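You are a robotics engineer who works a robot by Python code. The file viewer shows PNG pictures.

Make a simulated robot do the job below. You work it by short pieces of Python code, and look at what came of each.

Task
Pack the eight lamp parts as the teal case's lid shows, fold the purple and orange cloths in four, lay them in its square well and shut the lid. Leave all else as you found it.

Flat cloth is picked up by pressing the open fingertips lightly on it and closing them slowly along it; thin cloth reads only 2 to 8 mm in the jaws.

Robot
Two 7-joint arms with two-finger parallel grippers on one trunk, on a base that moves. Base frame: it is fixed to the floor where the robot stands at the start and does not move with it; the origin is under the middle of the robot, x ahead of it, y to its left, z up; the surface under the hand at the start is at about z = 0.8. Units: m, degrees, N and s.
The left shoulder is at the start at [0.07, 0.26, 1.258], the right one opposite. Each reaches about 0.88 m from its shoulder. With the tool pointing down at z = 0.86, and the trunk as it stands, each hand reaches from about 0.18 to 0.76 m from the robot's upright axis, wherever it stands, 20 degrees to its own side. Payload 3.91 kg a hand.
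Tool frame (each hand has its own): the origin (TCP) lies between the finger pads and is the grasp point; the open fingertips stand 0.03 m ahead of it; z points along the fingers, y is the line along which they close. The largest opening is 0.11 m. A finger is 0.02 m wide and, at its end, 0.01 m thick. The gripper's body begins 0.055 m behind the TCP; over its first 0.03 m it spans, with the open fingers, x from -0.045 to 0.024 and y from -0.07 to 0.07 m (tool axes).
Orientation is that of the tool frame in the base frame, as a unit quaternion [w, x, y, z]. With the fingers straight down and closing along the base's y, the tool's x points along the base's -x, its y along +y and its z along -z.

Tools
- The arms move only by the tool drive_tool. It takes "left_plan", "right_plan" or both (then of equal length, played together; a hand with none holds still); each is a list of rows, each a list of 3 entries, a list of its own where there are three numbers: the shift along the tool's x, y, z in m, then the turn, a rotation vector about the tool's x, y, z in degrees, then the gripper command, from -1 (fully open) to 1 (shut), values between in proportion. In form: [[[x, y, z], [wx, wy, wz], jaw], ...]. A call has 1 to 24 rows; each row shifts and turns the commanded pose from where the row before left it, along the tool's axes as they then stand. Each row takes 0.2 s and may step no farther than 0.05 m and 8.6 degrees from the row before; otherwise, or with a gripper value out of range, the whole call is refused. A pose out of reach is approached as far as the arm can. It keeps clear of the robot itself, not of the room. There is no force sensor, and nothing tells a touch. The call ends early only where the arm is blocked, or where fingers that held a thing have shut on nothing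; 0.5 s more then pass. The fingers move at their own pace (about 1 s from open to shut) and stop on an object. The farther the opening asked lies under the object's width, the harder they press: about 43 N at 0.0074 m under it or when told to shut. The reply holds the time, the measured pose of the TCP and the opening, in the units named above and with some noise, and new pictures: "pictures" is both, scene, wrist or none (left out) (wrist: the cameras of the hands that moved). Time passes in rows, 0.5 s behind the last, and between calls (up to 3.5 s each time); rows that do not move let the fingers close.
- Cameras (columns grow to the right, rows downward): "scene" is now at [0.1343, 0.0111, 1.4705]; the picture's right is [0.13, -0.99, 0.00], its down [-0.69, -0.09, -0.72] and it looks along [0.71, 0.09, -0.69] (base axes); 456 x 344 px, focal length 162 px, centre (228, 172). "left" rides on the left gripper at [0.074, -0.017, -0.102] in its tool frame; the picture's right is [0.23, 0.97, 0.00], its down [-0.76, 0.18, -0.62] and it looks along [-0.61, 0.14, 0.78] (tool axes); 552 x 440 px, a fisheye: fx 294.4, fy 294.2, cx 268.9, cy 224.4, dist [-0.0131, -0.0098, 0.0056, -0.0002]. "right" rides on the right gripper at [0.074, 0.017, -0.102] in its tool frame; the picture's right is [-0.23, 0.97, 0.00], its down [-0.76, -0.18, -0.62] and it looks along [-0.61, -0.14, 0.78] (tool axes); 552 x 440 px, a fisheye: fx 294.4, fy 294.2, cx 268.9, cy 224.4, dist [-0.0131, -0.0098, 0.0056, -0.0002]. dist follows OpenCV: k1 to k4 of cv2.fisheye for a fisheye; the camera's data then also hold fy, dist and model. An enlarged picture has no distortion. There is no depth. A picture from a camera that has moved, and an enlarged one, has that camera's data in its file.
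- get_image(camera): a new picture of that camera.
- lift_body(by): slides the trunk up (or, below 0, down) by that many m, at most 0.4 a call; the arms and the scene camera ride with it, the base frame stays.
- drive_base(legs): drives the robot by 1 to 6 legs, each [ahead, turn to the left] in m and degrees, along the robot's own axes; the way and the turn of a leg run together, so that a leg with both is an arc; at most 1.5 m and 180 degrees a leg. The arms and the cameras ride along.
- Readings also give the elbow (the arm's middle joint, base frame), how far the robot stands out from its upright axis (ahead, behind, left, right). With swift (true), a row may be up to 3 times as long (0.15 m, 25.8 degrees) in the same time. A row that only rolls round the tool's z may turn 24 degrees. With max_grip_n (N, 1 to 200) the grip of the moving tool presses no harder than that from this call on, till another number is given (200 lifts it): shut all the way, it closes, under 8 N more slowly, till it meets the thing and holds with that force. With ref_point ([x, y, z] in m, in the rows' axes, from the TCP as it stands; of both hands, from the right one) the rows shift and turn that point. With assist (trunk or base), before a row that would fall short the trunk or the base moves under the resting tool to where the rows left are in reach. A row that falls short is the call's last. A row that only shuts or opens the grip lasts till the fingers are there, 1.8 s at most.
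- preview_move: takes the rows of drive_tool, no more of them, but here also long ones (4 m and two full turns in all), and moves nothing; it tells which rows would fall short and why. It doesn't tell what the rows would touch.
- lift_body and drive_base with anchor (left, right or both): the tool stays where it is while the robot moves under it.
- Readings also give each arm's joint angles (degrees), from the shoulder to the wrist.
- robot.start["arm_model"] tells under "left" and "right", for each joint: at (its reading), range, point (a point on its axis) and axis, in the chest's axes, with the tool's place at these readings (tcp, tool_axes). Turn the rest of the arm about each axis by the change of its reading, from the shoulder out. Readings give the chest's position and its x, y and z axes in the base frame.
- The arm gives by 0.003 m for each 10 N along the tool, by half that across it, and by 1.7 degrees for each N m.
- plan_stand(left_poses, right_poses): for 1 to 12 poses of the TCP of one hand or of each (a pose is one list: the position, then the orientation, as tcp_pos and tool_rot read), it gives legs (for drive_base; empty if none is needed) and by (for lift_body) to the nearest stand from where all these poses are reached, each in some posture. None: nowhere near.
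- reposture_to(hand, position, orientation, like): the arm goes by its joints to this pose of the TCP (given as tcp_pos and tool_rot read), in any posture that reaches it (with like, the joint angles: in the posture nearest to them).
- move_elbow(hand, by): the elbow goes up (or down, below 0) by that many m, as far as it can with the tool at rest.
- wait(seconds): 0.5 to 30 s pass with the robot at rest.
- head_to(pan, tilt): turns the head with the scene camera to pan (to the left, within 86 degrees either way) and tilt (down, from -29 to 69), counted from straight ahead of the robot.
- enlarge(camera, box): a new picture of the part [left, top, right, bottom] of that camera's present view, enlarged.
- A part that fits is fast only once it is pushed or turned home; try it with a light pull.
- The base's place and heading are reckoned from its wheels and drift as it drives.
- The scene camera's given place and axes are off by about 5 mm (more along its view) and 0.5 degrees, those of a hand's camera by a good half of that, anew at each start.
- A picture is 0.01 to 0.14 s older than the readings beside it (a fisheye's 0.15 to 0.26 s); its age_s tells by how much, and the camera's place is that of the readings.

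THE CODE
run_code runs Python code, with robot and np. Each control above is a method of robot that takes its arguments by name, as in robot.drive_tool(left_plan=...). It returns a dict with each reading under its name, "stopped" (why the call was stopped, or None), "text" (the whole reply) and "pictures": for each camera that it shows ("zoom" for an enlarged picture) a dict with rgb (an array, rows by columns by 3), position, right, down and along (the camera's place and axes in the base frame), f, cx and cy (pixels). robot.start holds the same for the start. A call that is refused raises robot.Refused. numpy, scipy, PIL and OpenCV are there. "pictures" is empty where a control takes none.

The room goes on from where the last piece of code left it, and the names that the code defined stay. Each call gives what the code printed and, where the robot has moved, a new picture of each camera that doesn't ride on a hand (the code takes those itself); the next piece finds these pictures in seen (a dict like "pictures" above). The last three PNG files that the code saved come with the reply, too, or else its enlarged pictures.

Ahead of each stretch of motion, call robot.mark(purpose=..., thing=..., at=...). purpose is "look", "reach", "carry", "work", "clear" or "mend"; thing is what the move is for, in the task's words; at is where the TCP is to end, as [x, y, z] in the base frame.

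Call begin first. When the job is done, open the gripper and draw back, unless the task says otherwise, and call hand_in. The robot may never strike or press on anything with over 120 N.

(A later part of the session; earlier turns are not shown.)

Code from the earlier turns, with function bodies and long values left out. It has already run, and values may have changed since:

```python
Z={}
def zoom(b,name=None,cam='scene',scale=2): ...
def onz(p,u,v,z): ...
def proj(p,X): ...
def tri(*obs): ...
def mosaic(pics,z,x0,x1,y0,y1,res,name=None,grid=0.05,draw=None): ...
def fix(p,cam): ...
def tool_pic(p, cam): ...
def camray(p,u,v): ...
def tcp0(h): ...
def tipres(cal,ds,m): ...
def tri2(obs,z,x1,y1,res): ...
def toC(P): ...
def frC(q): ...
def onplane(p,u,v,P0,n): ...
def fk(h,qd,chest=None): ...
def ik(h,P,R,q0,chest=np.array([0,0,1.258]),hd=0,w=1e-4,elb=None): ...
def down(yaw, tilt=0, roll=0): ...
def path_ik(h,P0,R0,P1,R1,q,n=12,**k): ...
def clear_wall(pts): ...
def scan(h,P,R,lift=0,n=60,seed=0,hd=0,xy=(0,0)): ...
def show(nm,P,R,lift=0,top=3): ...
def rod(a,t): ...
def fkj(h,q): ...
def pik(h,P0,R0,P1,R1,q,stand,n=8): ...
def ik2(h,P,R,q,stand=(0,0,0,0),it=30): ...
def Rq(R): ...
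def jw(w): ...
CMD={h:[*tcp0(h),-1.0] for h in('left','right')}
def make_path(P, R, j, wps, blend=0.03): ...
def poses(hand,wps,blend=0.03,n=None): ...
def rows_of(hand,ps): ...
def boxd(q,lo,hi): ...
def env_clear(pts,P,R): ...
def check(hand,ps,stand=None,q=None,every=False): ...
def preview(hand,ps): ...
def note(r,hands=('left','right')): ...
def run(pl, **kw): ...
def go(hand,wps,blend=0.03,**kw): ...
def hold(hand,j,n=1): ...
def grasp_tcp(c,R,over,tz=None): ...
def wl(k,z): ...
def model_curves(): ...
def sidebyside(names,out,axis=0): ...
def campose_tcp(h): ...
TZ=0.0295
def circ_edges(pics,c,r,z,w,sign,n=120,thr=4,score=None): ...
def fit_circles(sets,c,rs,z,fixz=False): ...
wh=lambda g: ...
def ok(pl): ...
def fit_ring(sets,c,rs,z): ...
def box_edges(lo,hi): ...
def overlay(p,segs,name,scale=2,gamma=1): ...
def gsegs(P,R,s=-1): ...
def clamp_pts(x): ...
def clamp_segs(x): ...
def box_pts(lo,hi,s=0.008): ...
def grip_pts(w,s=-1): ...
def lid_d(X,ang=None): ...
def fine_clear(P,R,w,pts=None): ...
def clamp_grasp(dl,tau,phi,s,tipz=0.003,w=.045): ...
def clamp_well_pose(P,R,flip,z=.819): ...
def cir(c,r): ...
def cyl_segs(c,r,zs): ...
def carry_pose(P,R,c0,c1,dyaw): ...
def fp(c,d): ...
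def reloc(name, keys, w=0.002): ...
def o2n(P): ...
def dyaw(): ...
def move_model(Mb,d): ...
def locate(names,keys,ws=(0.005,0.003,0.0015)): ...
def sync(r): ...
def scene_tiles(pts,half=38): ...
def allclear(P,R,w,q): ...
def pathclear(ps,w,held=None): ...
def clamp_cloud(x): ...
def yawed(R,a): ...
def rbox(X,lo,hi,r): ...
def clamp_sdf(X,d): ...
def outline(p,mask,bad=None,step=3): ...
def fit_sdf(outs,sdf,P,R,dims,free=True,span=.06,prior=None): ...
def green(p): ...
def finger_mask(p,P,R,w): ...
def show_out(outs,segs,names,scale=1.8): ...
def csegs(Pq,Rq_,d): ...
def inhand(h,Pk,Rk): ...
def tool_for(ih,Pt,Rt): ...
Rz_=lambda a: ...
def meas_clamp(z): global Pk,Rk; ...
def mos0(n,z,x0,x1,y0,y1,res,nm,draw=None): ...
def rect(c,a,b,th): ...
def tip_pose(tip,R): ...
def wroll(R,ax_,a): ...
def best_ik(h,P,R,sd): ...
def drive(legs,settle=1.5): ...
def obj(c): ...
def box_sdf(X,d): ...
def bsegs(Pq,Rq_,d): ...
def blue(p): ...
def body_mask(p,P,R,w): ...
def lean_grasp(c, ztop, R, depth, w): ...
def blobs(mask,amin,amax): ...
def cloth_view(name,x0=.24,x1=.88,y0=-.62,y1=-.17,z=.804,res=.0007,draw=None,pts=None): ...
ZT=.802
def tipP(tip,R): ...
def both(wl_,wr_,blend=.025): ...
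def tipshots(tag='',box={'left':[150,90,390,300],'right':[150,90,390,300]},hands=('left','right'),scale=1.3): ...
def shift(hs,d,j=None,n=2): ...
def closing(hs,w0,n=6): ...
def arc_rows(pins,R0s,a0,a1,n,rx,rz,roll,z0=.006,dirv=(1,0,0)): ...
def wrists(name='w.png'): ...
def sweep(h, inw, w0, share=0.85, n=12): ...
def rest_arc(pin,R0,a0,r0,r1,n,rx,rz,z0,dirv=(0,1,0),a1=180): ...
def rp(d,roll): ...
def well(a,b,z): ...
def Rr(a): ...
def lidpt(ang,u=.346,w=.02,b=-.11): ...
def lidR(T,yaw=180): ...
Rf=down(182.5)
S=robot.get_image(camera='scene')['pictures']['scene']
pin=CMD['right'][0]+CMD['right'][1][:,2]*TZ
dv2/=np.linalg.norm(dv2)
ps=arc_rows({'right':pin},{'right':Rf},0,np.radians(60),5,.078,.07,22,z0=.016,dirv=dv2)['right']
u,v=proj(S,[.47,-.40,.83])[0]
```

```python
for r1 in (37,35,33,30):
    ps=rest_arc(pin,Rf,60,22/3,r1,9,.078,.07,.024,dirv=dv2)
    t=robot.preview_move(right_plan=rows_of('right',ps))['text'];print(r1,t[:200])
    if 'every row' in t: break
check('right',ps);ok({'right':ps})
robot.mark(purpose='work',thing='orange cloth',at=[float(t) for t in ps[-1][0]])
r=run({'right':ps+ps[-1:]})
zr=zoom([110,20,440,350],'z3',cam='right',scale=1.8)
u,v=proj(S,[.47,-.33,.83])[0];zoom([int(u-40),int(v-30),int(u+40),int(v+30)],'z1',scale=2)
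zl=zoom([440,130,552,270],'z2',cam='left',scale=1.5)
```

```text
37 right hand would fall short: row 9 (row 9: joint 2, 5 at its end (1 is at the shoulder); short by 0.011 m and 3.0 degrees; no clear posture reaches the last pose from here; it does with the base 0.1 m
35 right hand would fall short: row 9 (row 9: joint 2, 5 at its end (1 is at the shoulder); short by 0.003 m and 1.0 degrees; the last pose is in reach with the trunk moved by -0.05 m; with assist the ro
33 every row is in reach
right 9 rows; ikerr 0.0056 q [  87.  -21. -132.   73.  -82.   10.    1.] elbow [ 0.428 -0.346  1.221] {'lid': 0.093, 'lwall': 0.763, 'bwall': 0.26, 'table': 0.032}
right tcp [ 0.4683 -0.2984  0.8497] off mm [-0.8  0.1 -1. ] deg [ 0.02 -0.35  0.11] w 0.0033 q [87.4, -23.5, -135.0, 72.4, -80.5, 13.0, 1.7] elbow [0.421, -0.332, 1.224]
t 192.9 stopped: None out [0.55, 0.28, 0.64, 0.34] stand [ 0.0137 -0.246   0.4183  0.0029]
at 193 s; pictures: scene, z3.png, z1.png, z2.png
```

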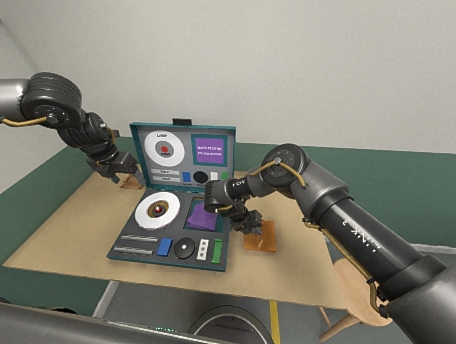

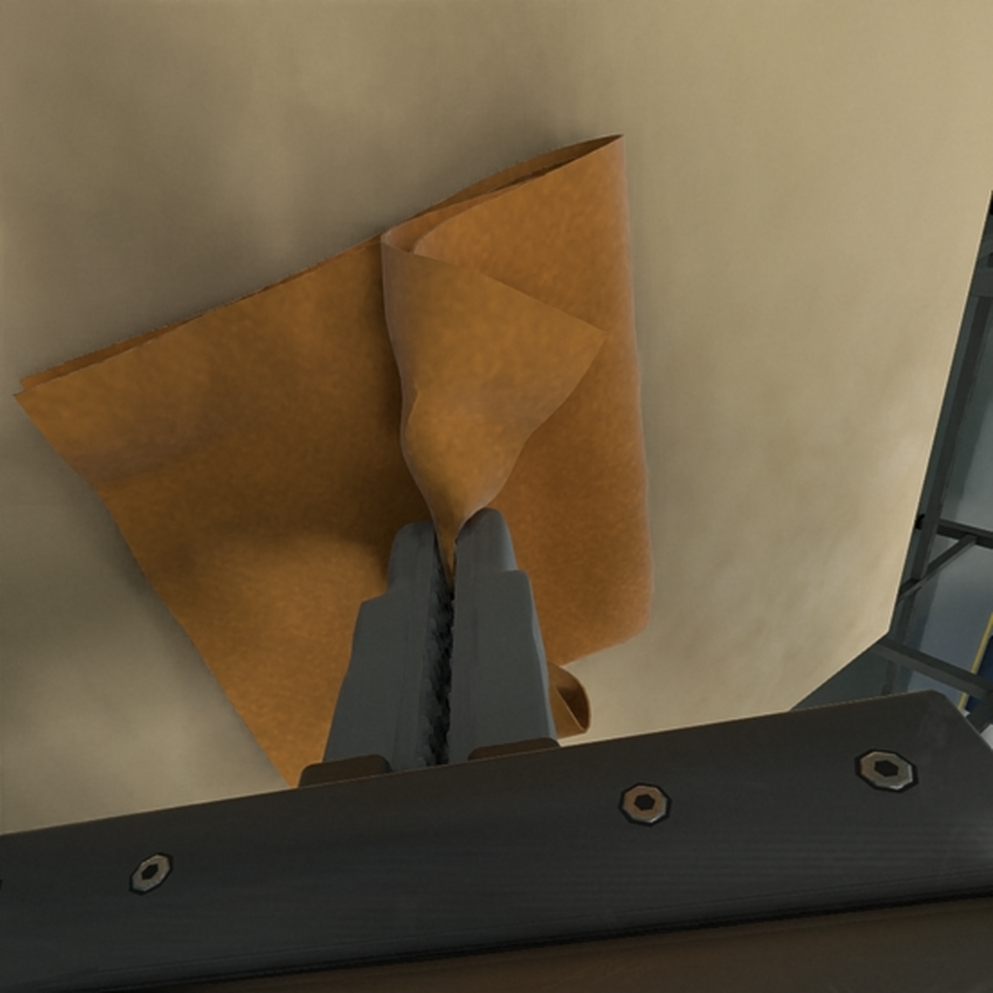

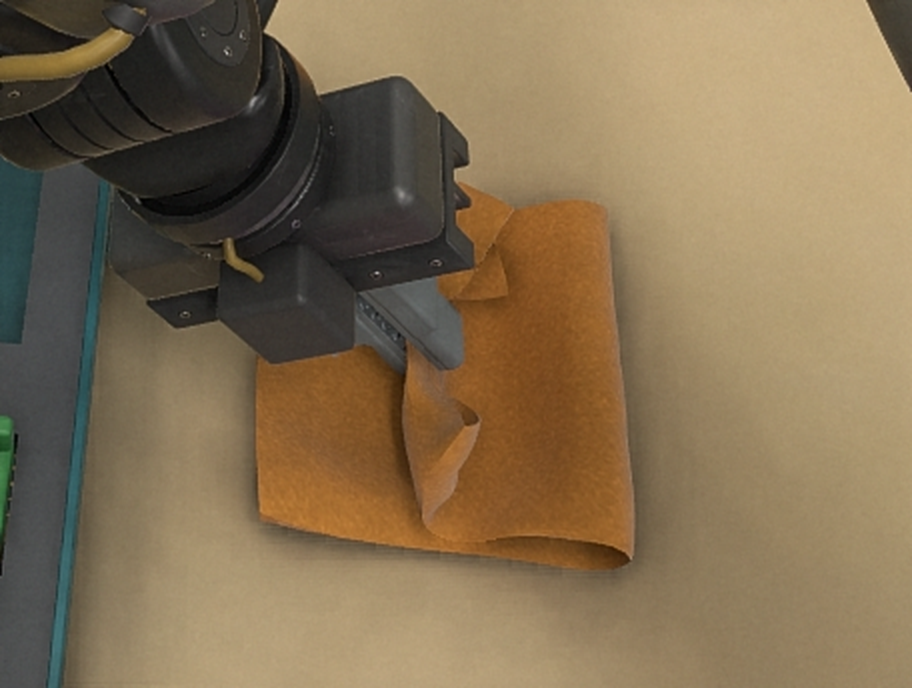

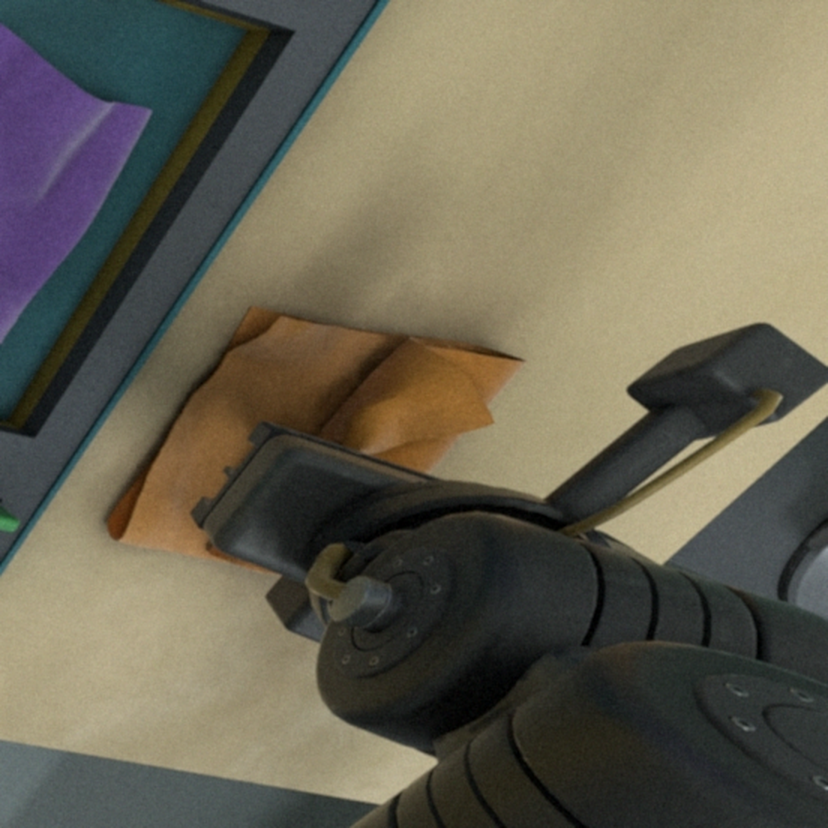

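```python
z1=fix(Z['z1'],'scene');zr=fix(Z['z3'],'right');zl=fix(Z['z2'],'left')
print('crease far',tri((z1,607/2,208/2),(zr,624/1.8,135/1.8),(zl,525/1.5,360/1.5)))
print('crease near',tri((z1,633/2,556/2),(zr,645/1.8,630/1.8)))
print('left far',onz(zr,22/1.8,380/1.8,.803),tri((zr,15/1.8,394/1.8),(zl,281/1.5,315/1.5)))
print('left near',tri((z1,260/2,515/2),(zl,112/1.5,535/1.5)))
print('hem far',tri((z1,515/2,207/2),(zr,606/1.8,332/1.8),(zl,494/1.5,421/1.5)))
print('hem near',tri((z1,478/2,420/2),(zr,588/1.8,730/1.8)))
print('bend far',tri((zr,384/1.8,236/1.8),(zl,412/1.5,338/1.5)))
print(CMD['right'][0]+CMD['right'][1][:,2]*TZ)
```

```text
crease far (array([ 0.5406, -0.3826,  0.8144]), [0.0005938180895588536, 0.0012633860062914845, 0.0007703364769844544])
crease near (array([ 0.4068, -0.3803,  0.8202]), [0.0024943582395172965, 0.002494358239517411])
left far [ 0.526  -0.2485  0.803 ] (array([ 0.5272, -0.2473,  0.819 ]), [0.0012755430314901099, 0.001275543031490132])
left near (array([ 0.408 , -0.2575,  0.8099]), [5.859943121579723e-06, 5.859943121682688e-06])
hem far (array([ 0.5136, -0.3401,  0.8526]), [0.000967538239603741, 0.0016422407923161067, 0.0010693839422305038])
hem near (array([ 0.4286, -0.323 ,  0.8594]), [0.0026998083868639477, 0.0026998083868638154])
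bend far (array([ 0.5344, -0.3171,  0.8174]), [0.0012516553252752128, 0.0012516553252752416])
[ 0.4695 -0.3146  0.826 ]
at 193 s; pictures: none, as the robot has not moved
```

```python
t0=CMD['right'][0]+CMD['right'][1][:,2]*TZ;axr=np.cross([0,0,1],dv2)
T=[(-.002,.828,26,.016),(-.002,.829,18,.032),(-.001,.83,10,.05),(.003,.83,2,.068),(.014,.829,-6,.075),(.03,.826,-12,.075),(.046,.823,-16,.075),(.06,.823,-18,.075),(.067,.836,-18,.075),(.062,.862,-14,.07),(.04,.888,-8,.06),(.015,.9,-3,.05)]
ps=[]
for dy,z,ro,w in T:
    R=wroll(Rf,axr,ro);F=t0+dv2*dy;F[2]=z;yv=R[:,1]*np.sign(R[1,1]);ps.append((tipP(F+yv*w/2,R),R,jw(w)))
    print(F.round(3),(F+yv*(w+.01)).round(3))
check('right',ps);ok({'right':ps})
robot.mark(purpose='work',thing='orange cloth',at=[float(t) for t in ps[7][0]])
r=run({'right':ps+ps[-1:]})
zr=zoom([130,40,440,350],'z3',cam='right',scale=1.8)
u,v=proj(S,[.47,-.33,.83])[0];zoom([int(u-40),int(v-30),int(u+40),int(v+30)],'z1',scale=2)
zl=zoom([440,130,552,270],'z2',cam='left',scale=1.5)
```

```text
[ 0.47  -0.317  0.828] [ 0.469 -0.293  0.817]
[ 0.47  -0.317  0.829] [ 0.468 -0.277  0.816]
[ 0.47  -0.316  0.83 ] [ 0.467 -0.257  0.82 ]
[ 0.469 -0.312  0.83 ] [ 0.466 -0.234  0.827]
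[ 0.469 -0.301  0.829] [ 0.465 -0.216  0.838]
[ 0.469 -0.285  0.826] [ 0.465 -0.202  0.844]
[ 0.468 -0.269  0.823] [ 0.465 -0.187  0.846]
[ 0.468 -0.255  0.823] [ 0.464 -0.174  0.849]
[ 0.468 -0.248  0.836] [ 0.464 -0.167  0.862]
[ 0.468 -0.253  0.862] [ 0.464 -0.175  0.881]
[ 0.468 -0.275  0.888] [ 0.465 -0.205  0.898]
[ 0.469 -0.3    0.9  ] [ 0.466 -0.24   0.903]
right 12 rows; ikerr 0.0000 q [  98.    4. -116.  104.  -60.    2.    6.] elbow [ 0.463 -0.5    1.302] {'lid': 0.099, 'lwall': 0.782, 'bwall': 0.26, 'table': 0.043}
right tcp [ 0.4672 -0.2751  0.9302] off mm [-0.9  1.1 -0.6] deg [-0.24 -0.37 -0.1 ] w 0.0497 q [98.3, 3.8, -115.7, 104.0, -61.0, 1.3, 7.0] elbow [0.463, -0.5, 1.299]
t 196.1 stopped: None out [0.55, 0.28, 0.64, 0.33] stand [ 0.014  -0.2454  0.424  -0.0001]
at 196 s; pictures: scene, z3.png, z1.png, z2.png
```

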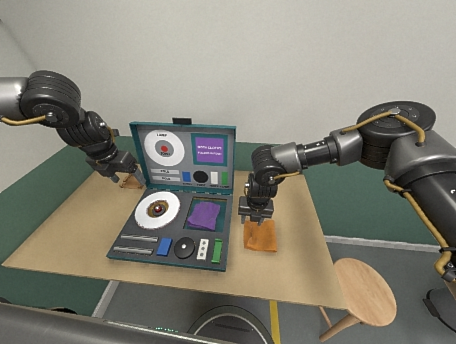

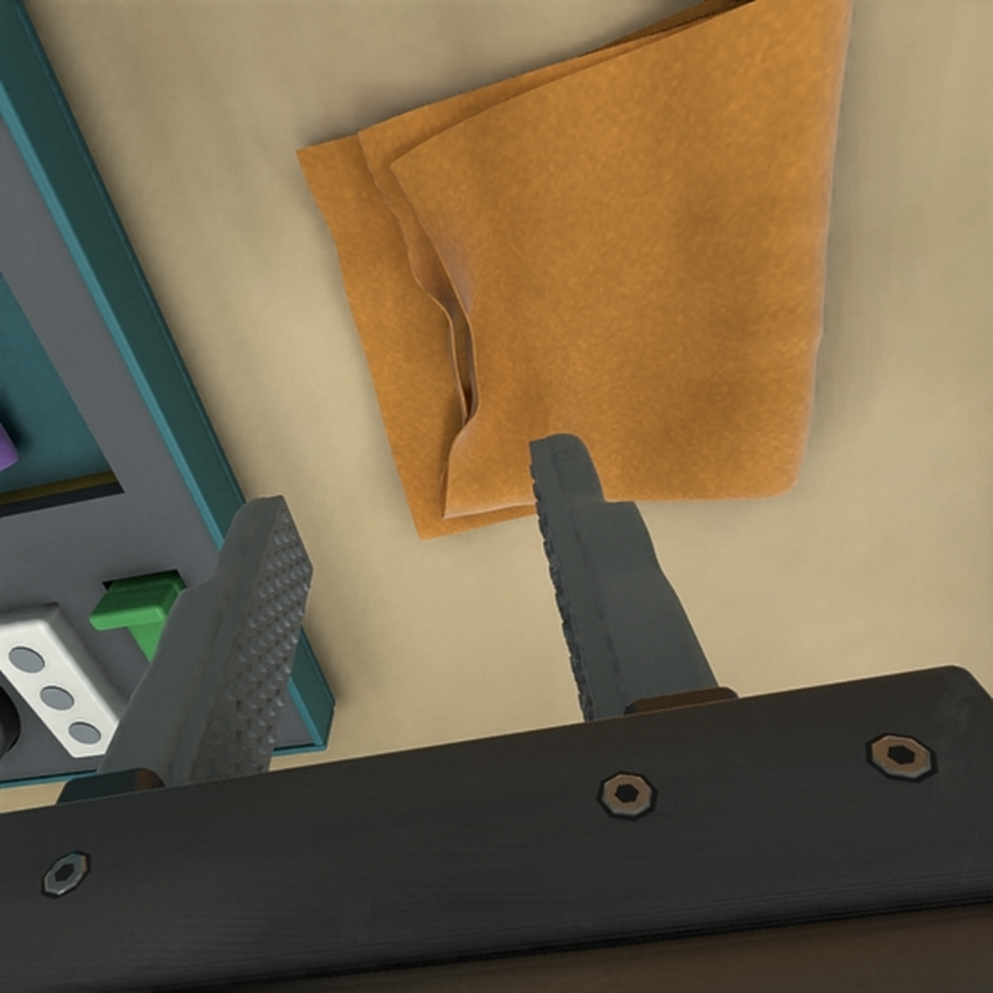

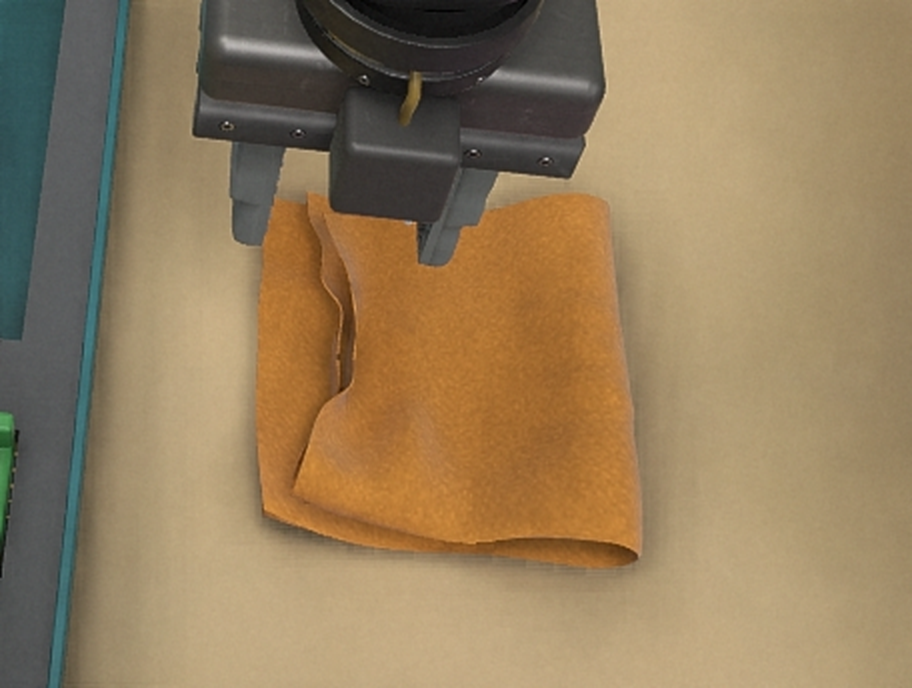

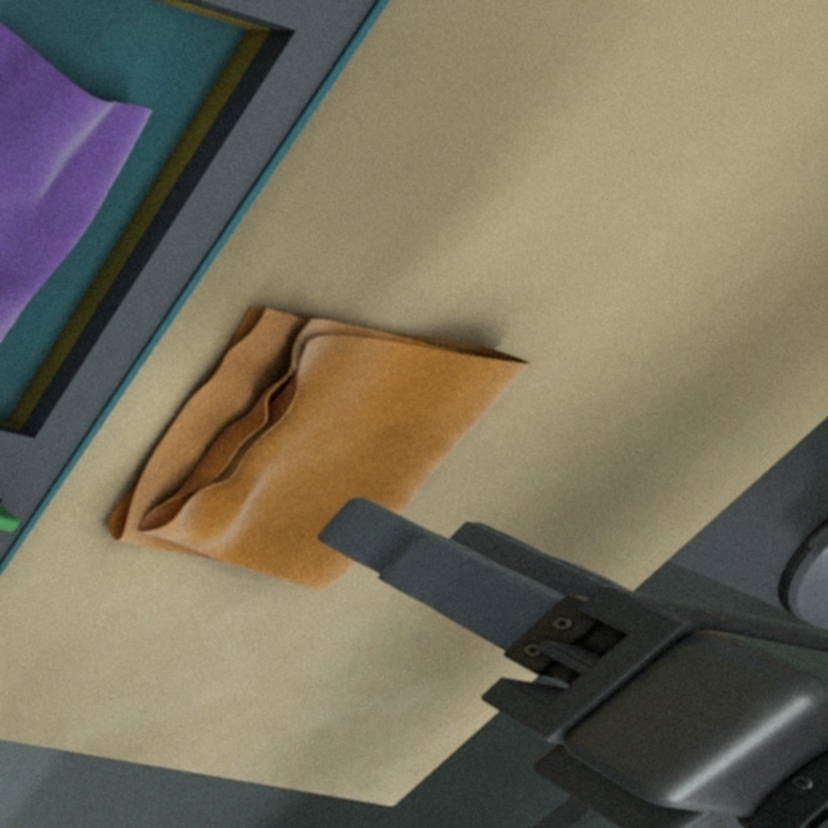

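```python
z1=fix(Z['z1'],'scene');zl=fix(Z['z2'],'left');zr=fix(Z['z3'],'right')
for n,a,b in [('top far',(392,164),(312,338)),('3rd far',(360,133),(311,319)),('2nd far',(298,151),(266,309)),('top near',(443,517),(143,529)),('bot near',(422,539),(115,537))]:
    print(n,tri((zr,a[0]/1.8,a[1]/1.8),(zl,b[0]/1.5,b[1]/1.5)))
z4=fix(zoom([200,0,470,300],'z4',cam='right',scale=1.5),'right')
mosaic([z4],.81,.38,.57,-.43,-.22,.00025,'mr',grid=.01);
cloth_view('cv',x0=.38,x1=.57,y0=-.43,y1=-.22,z=.81,pts=[[.47,-.33,.8]],res=.00025);
```

```text
top far (array([ 0.5223, -0.2719,  0.8166]), [0.0013509025420388857, 0.0013509025420387756])
3rd far (array([ 0.5298, -0.2653,  0.8159]), [0.0009485672212831625, 0.0009485672212829959])
2nd far (array([ 0.5285, -0.2473,  0.8105]), [0.0006336828821890633, 0.0006336828821892927])
top near (array([ 0.4157, -0.2661,  0.8152]), [0.0013326388879092298, 0.0013326388879092578])
bot near (array([ 0.4072, -0.2567,  0.8137]), [0.0015296082534999277, 0.0015296082534998064])
at 196 s; pictures: z4.png, mr.png, cv.png
```

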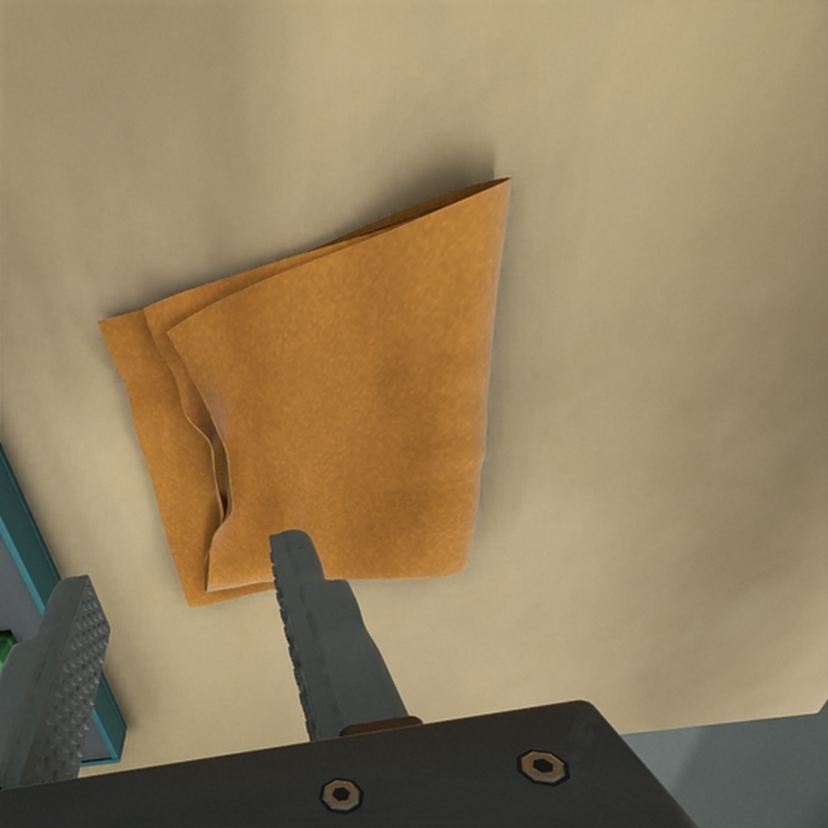

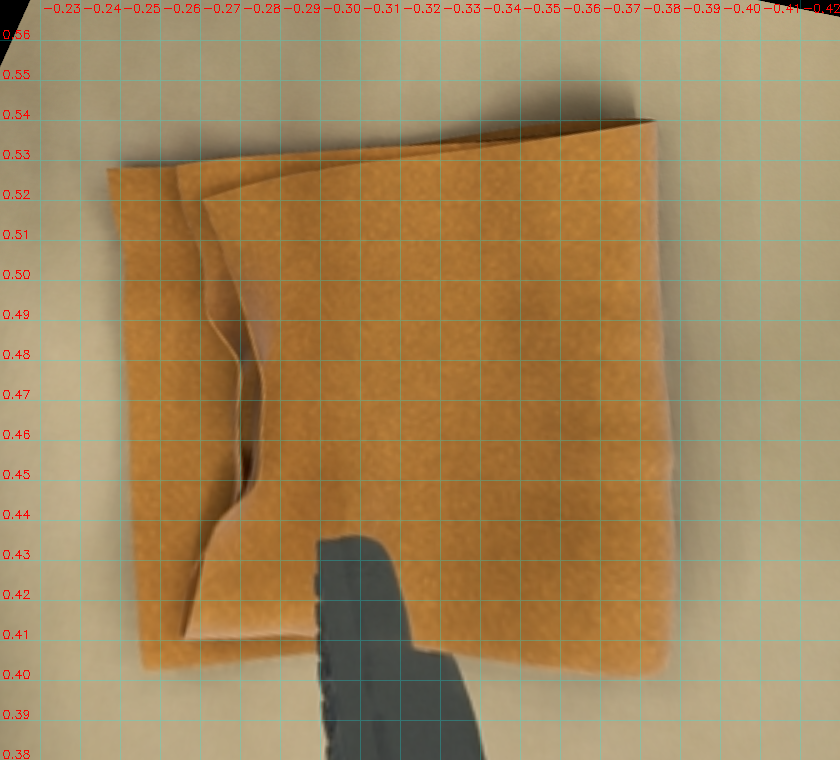

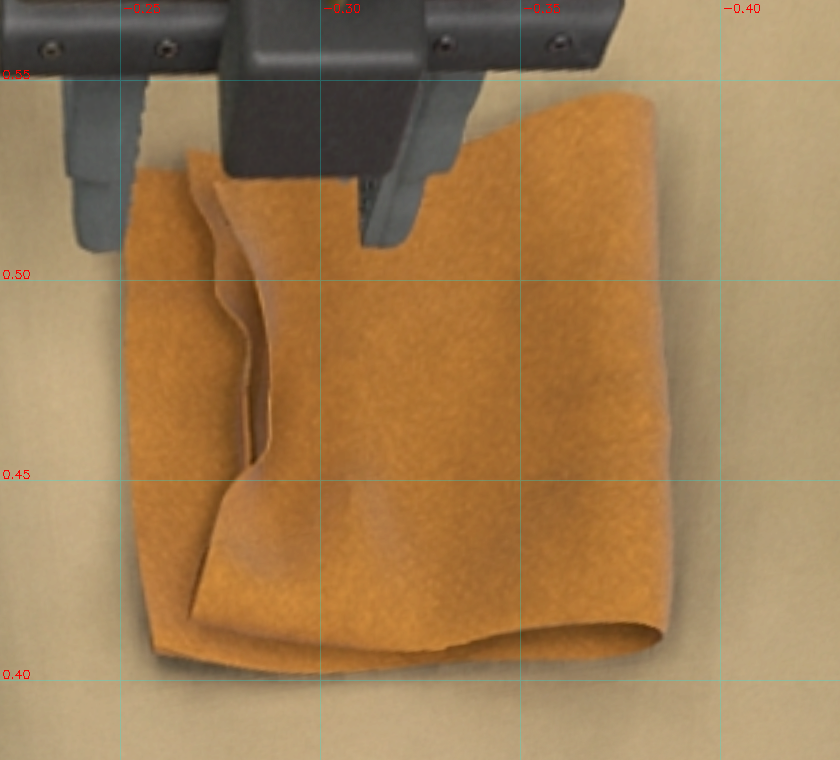

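```python
W3=.046;Rf=down(182.0)
pin3=np.array([.4725,-.366,ZT]);inw=np.array([-.035,1,0])
ps=poses('right',[(tipP(pin3+[0,.012,.065],Rf),Rf,jw(W3),.03),(tipP(pin3+[0,0,.04],Rf),Rf,jw(W3),.02),(tipP(pin3+[0,0,.012],Rf),Rf,jw(W3),.014)],.015)
ps+=[(tipP(pin3+[0,0,dz],Rf),Rf,jw(W3)) for dz in(.003,-.002,-.002)]
ok({'right':ps})
robot.mark(purpose='reach',thing='orange cloth',at=[float(t) for t in ps[-1][0]])
r=run({'right':ps})
r=run({'right':sweep('right',inw,W3)},max_grip_n=30)
zr=zoom([110,20,440,350],'z3',cam='right',scale=1.8)
u,v=proj(S,[.47,-.33,.83])[0];zoom([int(u-40),int(v-30),int(u+40),int(v+30)],'z1',scale=2)
zl=zoom([440,130,552,270],'z2',cam='left',scale=1.5)
```

```text
right tcp [ 0.4717 -0.3656  0.8319] off mm [-0.8  0.4  2.4] deg [ 0.24 -0.34 -0.05] w 0.0455 q [88.4, 12.2, -124.6, 101.2, -55.6, -8.2, -4.6] elbow [0.461, -0.558, 1.232]
t 198.4 stopped: None out [0.56, 0.28, 0.64, 0.38] stand [ 0.0128 -0.246   0.4183  0.0017]
right tcp [ 0.4718 -0.3524  0.8321] off mm [-0.2  0.3  2.6] deg [-0.11 -0.35 -0.05] w 0.0029 q [88.7, 9.8, -125.1, 100.0, -55.3, -7.3, -3.2] elbow [0.463, -0.543, 1.234]
t 202.1 stopped: None out [0.56, 0.28, 0.64, 0.37] stand [ 0.0131 -0.2459  0.424   0.0024]
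at 202 s; pictures: scene, z3.png, z1.png, z2.png
```

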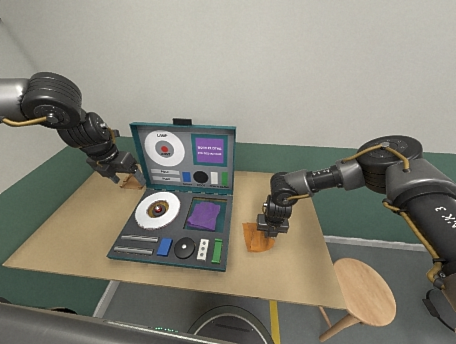

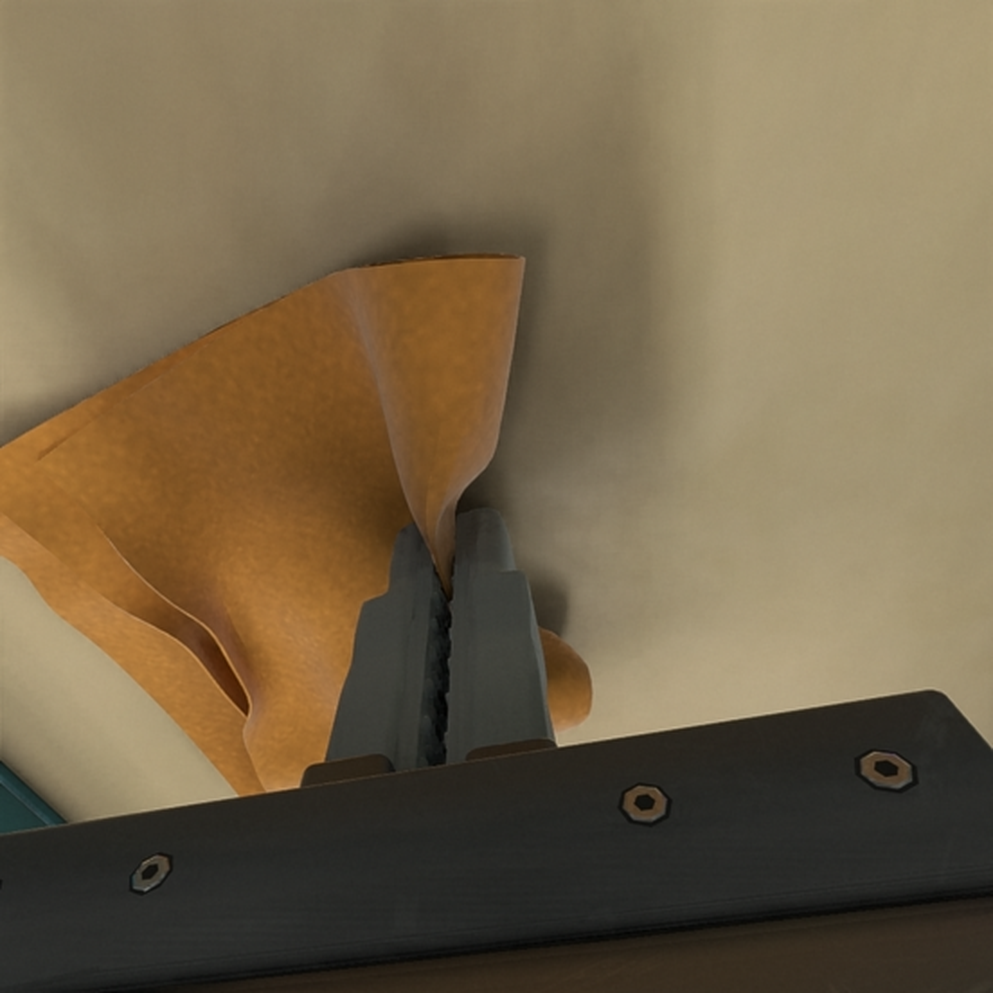

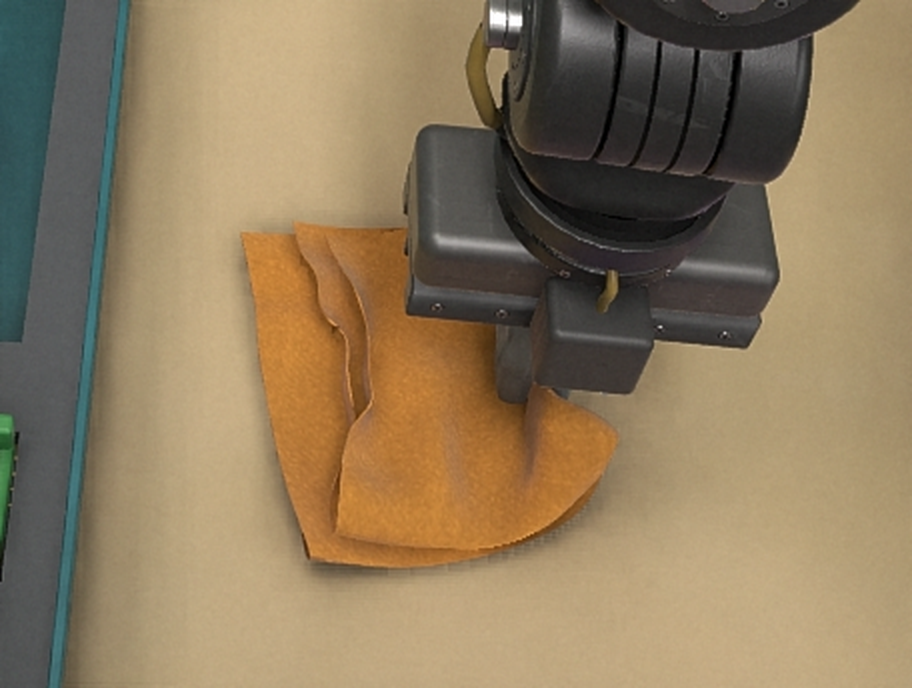

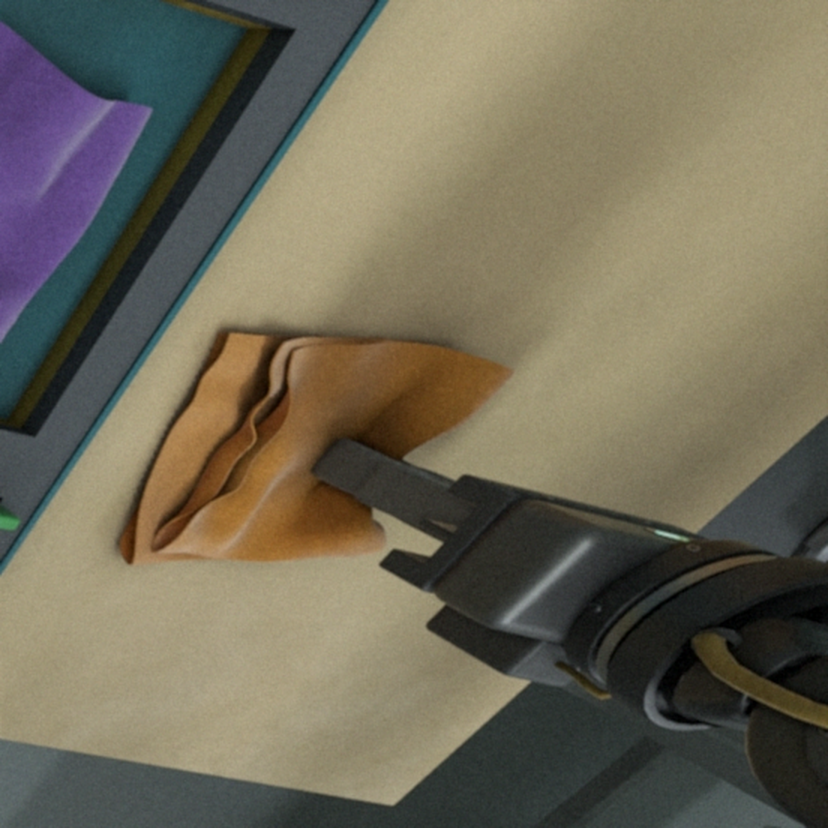

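```python
t0=CMD['right'][0]+CMD['right'][1][:,2]*TZ
R1=wroll(Rf,[-1,0,0],-6);R2_=wroll(Rf,[-1,0,0],-18)
wps=[(tipP([.473,-.345,.88],Rf),Rf,1,.022),(tipP([.482,-.31,.95],R1),R1,1,.03),(tipP([.50,-.21,.962],R2_),R2_,1,.03)]
ps=poses('right',wps,.03);check('right',ps);ok({'right':ps})
robot.mark(purpose='carry',thing='orange cloth',at=[.525,-.12,.855])
r=run({'right':ps+ps[-1:]})
zr=zoom([110,10,420,320],'z3',cam='right',scale=1.8)
u,v=proj(S,[.50,-.2,.92])[0];zoom([int(u-40),int(v-30),int(u+40),int(v+30)],'z1',scale=2)
zl=zoom([420,80,552,240],'z2',cam='left',scale=1.8)
```

```text
right 11 rows; ikerr 0.0001 q [ 100.    7. -109.  100.  -53.    6.    2.] elbow [ 0.46  -0.522  1.317] {'lid': 0.11, 'lwall': 0.828, 'bwall': 0.228, 'table': 0.065}
right tcp [ 0.4989 -0.2186  0.9888] off mm [-1.1  0.5 -1.3] deg [-0.05 -0.03 -0.03] w 0.0026 q [100.2, 7.3, -109.4, 100.0, -52.5, 5.7, 2.6] elbow [0.461, -0.522, 1.316]
t 204.9 stopped: None out [0.59, 0.28, 0.64, 0.34] stand [ 0.0139 -0.2461  0.424   0.0007]
at 206 s; pictures: scene, z3.png, z1.png, z2.png
```

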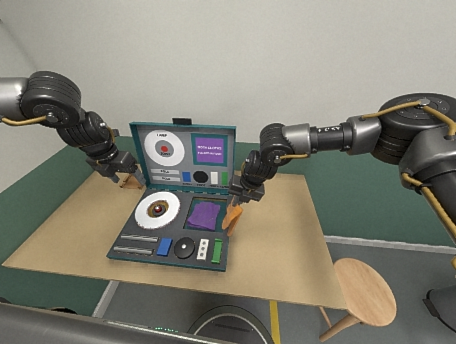

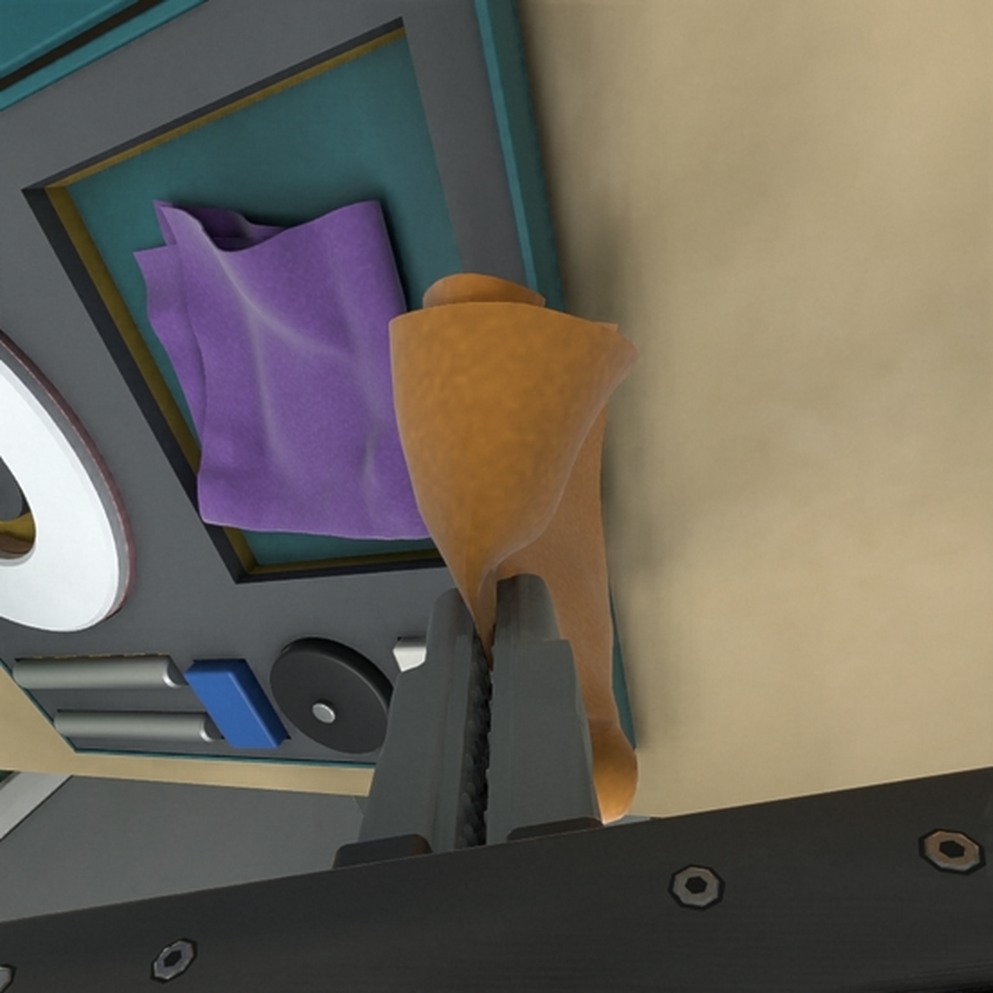

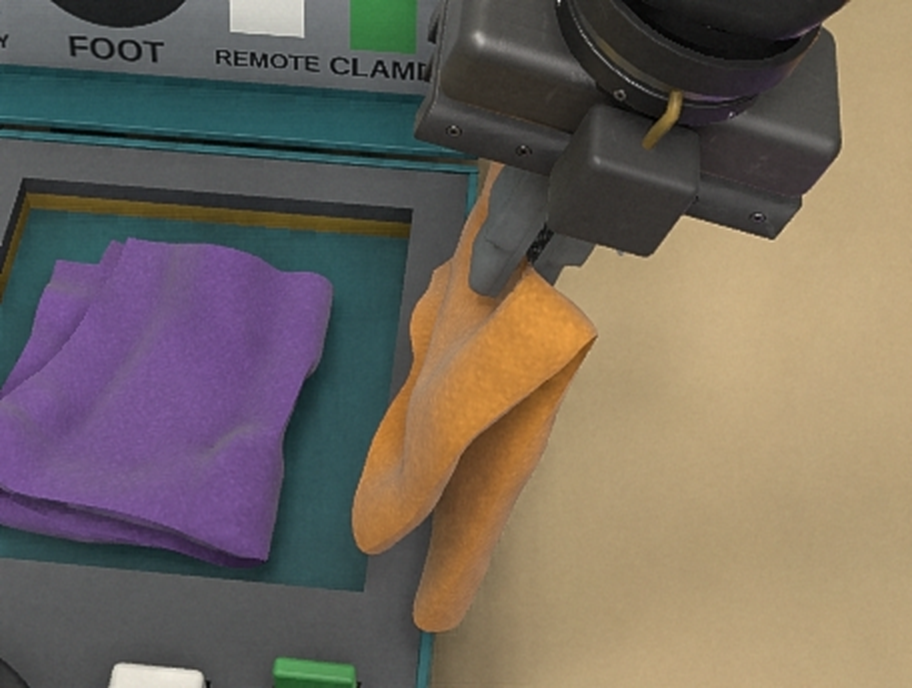

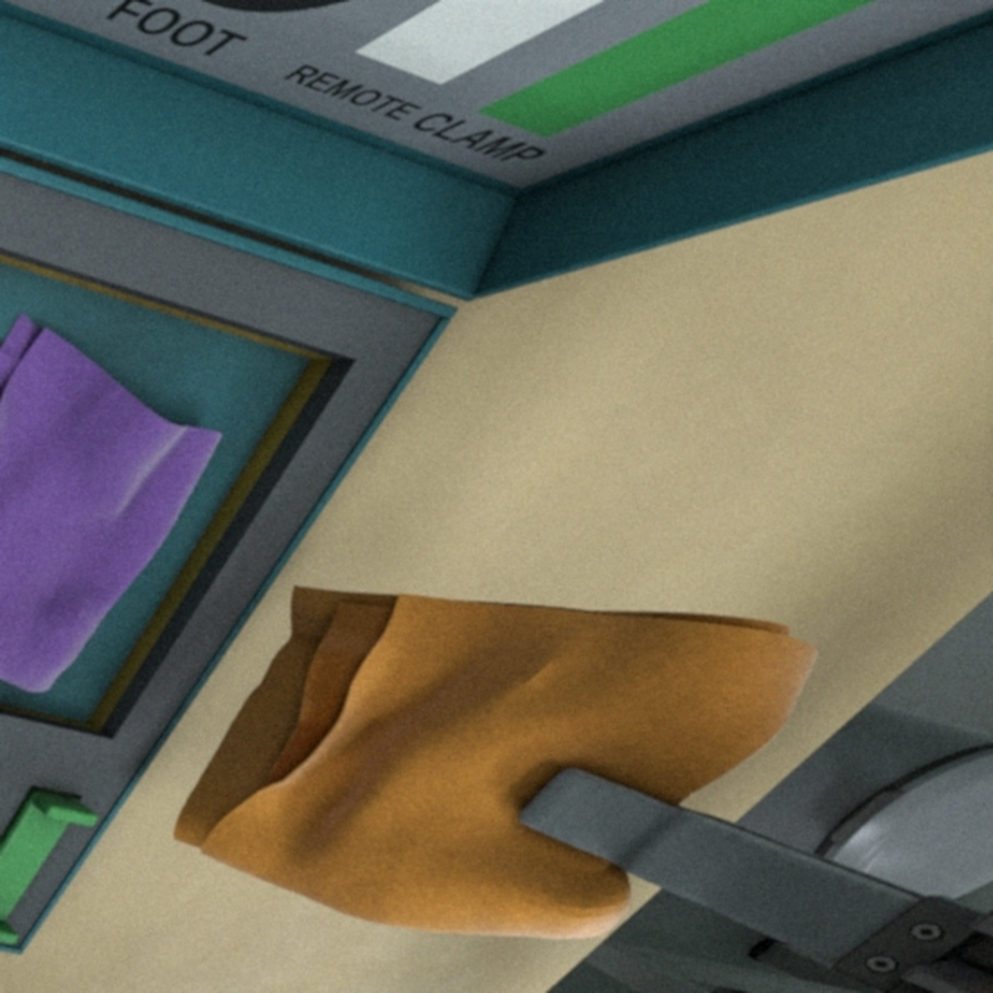

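```python
z1=fix(Z['z1'],'scene');zl=fix(Z['z2'],'left');zr=fix(Z['z3'],'right')
print('tips',CMD['right'][0]+CMD['right'][1][:,2]*TZ)
print('bot near',tri((z1,436/2,630/2),(zl,178/1.8,836/1.8)))
print('top near',tri((z1,368/2,550/2),(zl,204/1.8,850/1.8)))
print('spine near',tri((z1,596/2,336/2),(zl,612/1.8,930/1.8)),tri((z1,596/2,336/2),(zr,620/1.8,818/1.8)))
print('spine far',tri((zr,636/1.8,352/1.8),(zl,818/1.8,652/1.8)))
for n,uv in [('bot far',(294,587)),('top far',(398,596))]:
    print(n,[onplane(zl,uv[0]/1.8,uv[1]/1.8,*a) for a in []],[onz(zl,uv[0]/1.8,uv[1]/1.8,z).round(3) for z in(.85,.86,.87,.88,.89,.9)])
print('top far',tri((zr,430/1.8,290/1.8),(zl,398/1.8,596/1.8)),'bot far',tri((zr,544/1.8,297/1.8),(zl,294/1.8,587/1.8)))
```

```text
tips [ 0.5   -0.21   0.962]
bot near (array([ 0.4219, -0.1972,  0.8653]), [0.0002617329162080881, 0.0002617329162081128])
top near (array([ 0.4299, -0.1741,  0.9008]), [0.0003392164777703588, 0.00033921647777036275])
spine near (array([ 0.4666, -0.2405,  0.9845]), [0.0003423014879935715, 0.0003423014879934567]) (array([ 0.4649, -0.2392,  0.9871]), [0.001195347651863618, 0.0011953476518636133])
spine far (array([ 0.5561, -0.2436,  0.9656]), [0.006520072055042107, 0.006520072055042227])
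bot far [] [array([ 0.537, -0.181,  0.85 ]), array([ 0.537, -0.171,  0.86 ]), array([ 0.537, -0.161,  0.87 ]), array([ 0.537, -0.151,  0.88 ]), array([ 0.537, -0.141,  0.89 ]), array([ 0.536, -0.131,  0.9  ])]
top far [] [array([ 0.546, -0.229,  0.85 ]), array([ 0.546, -0.217,  0.86 ]), array([ 0.545, -0.206,  0.87 ]), array([ 0.545, -0.195,  0.88 ]), array([ 0.544, -0.183,  0.89 ]), array([ 0.544, -0.172,  0.9  ])]
top far (array([ 0.5509, -0.179 ,  0.8931]), [0.006596715892093563, 0.006596715892093486]) bot far (array([ 0.5412, -0.1925,  0.8375]), [0.003929282991910119, 0.003929282991910093])
at 206 s; pictures: none, as the robot has not moved
```

```python
def Ro(tilt,yaw,roll): return wroll(down(182.3+yaw,-tilt),[-1,0,0],-roll)
T=[(well(-.004,-.05,.967),Ro(5,0,23),.04),(well(-.001,.044,.958),Ro(10,0,25),.03),(well(-.001,.046,.93),Ro(10,0,25),.015),(well(-.001,.012,.897),Ro(7,-4,25),.014),(well(-.001,-.02,.862),Ro(3,-8,24),.014),(well(-.001,-.041,.833),Ro(0,-11,22),.012)]
ps=poses('right',[(tipP(t,R),R,1,s) for t,R,s in T],.02);check('right',ps);ok({'right':ps})
print(min(fine_clear(P,R,.003)['lid'] for P,R,j in ps),len(ps))
# gap to the left hand
bl,fl=grip_pts(.085);XL=CMD['left'][0]+np.r_[bl,fl]@CMD['left'][1].T;br,fr=grip_pts(.003,1)
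print(min(np.linalg.norm((P+br@R.T)[::5,None]-XL[None,::5],axis=2).min() for P,R,j in ps))
robot.mark(purpose='carry',thing='orange cloth',at=[float(t) for t in ps[-1][0]])
r=run({'right':ps+ps[-1:]})
zr=zoom([100,20,420,340],'z3',cam='right',scale=1.8)
u,v=proj(S,well(0,0,.82))[0];zoom([int(u-40),int(v-30),int(u+40),int(v+30)],'z1',scale=2)
zl=zoom([350,45,510,205],'z2',cam='left',scale=1.8)
```

```text
right 18 rows; ikerr 0.0001 q [  84.   -7. -114.   71.  -44.    5.   -0.] elbow [ 0.454 -0.432  1.204] {'lid': 0.028, 'lwall': 0.662, 'bwall': 0.195, 'table': 0.057}
0.03441610817874308 18
0.12179011577634112
right tcp [ 0.5303 -0.13    0.8592] off mm [-0.1  0.6 -1.2] deg [-0.14  0.1  -0.16] w 0.0026 q [82.5, -6.5, -113.3, 70.5, -44.9, 4.3, -1.3] elbow [0.453, -0.432, 1.201]
t 209.5 stopped: None out [0.61, 0.28, 0.64, 0.32] stand [ 0.0141 -0.2459  0.424   0.0034]
at 210 s; pictures: scene, z3.png, z1.png, z2.png
```

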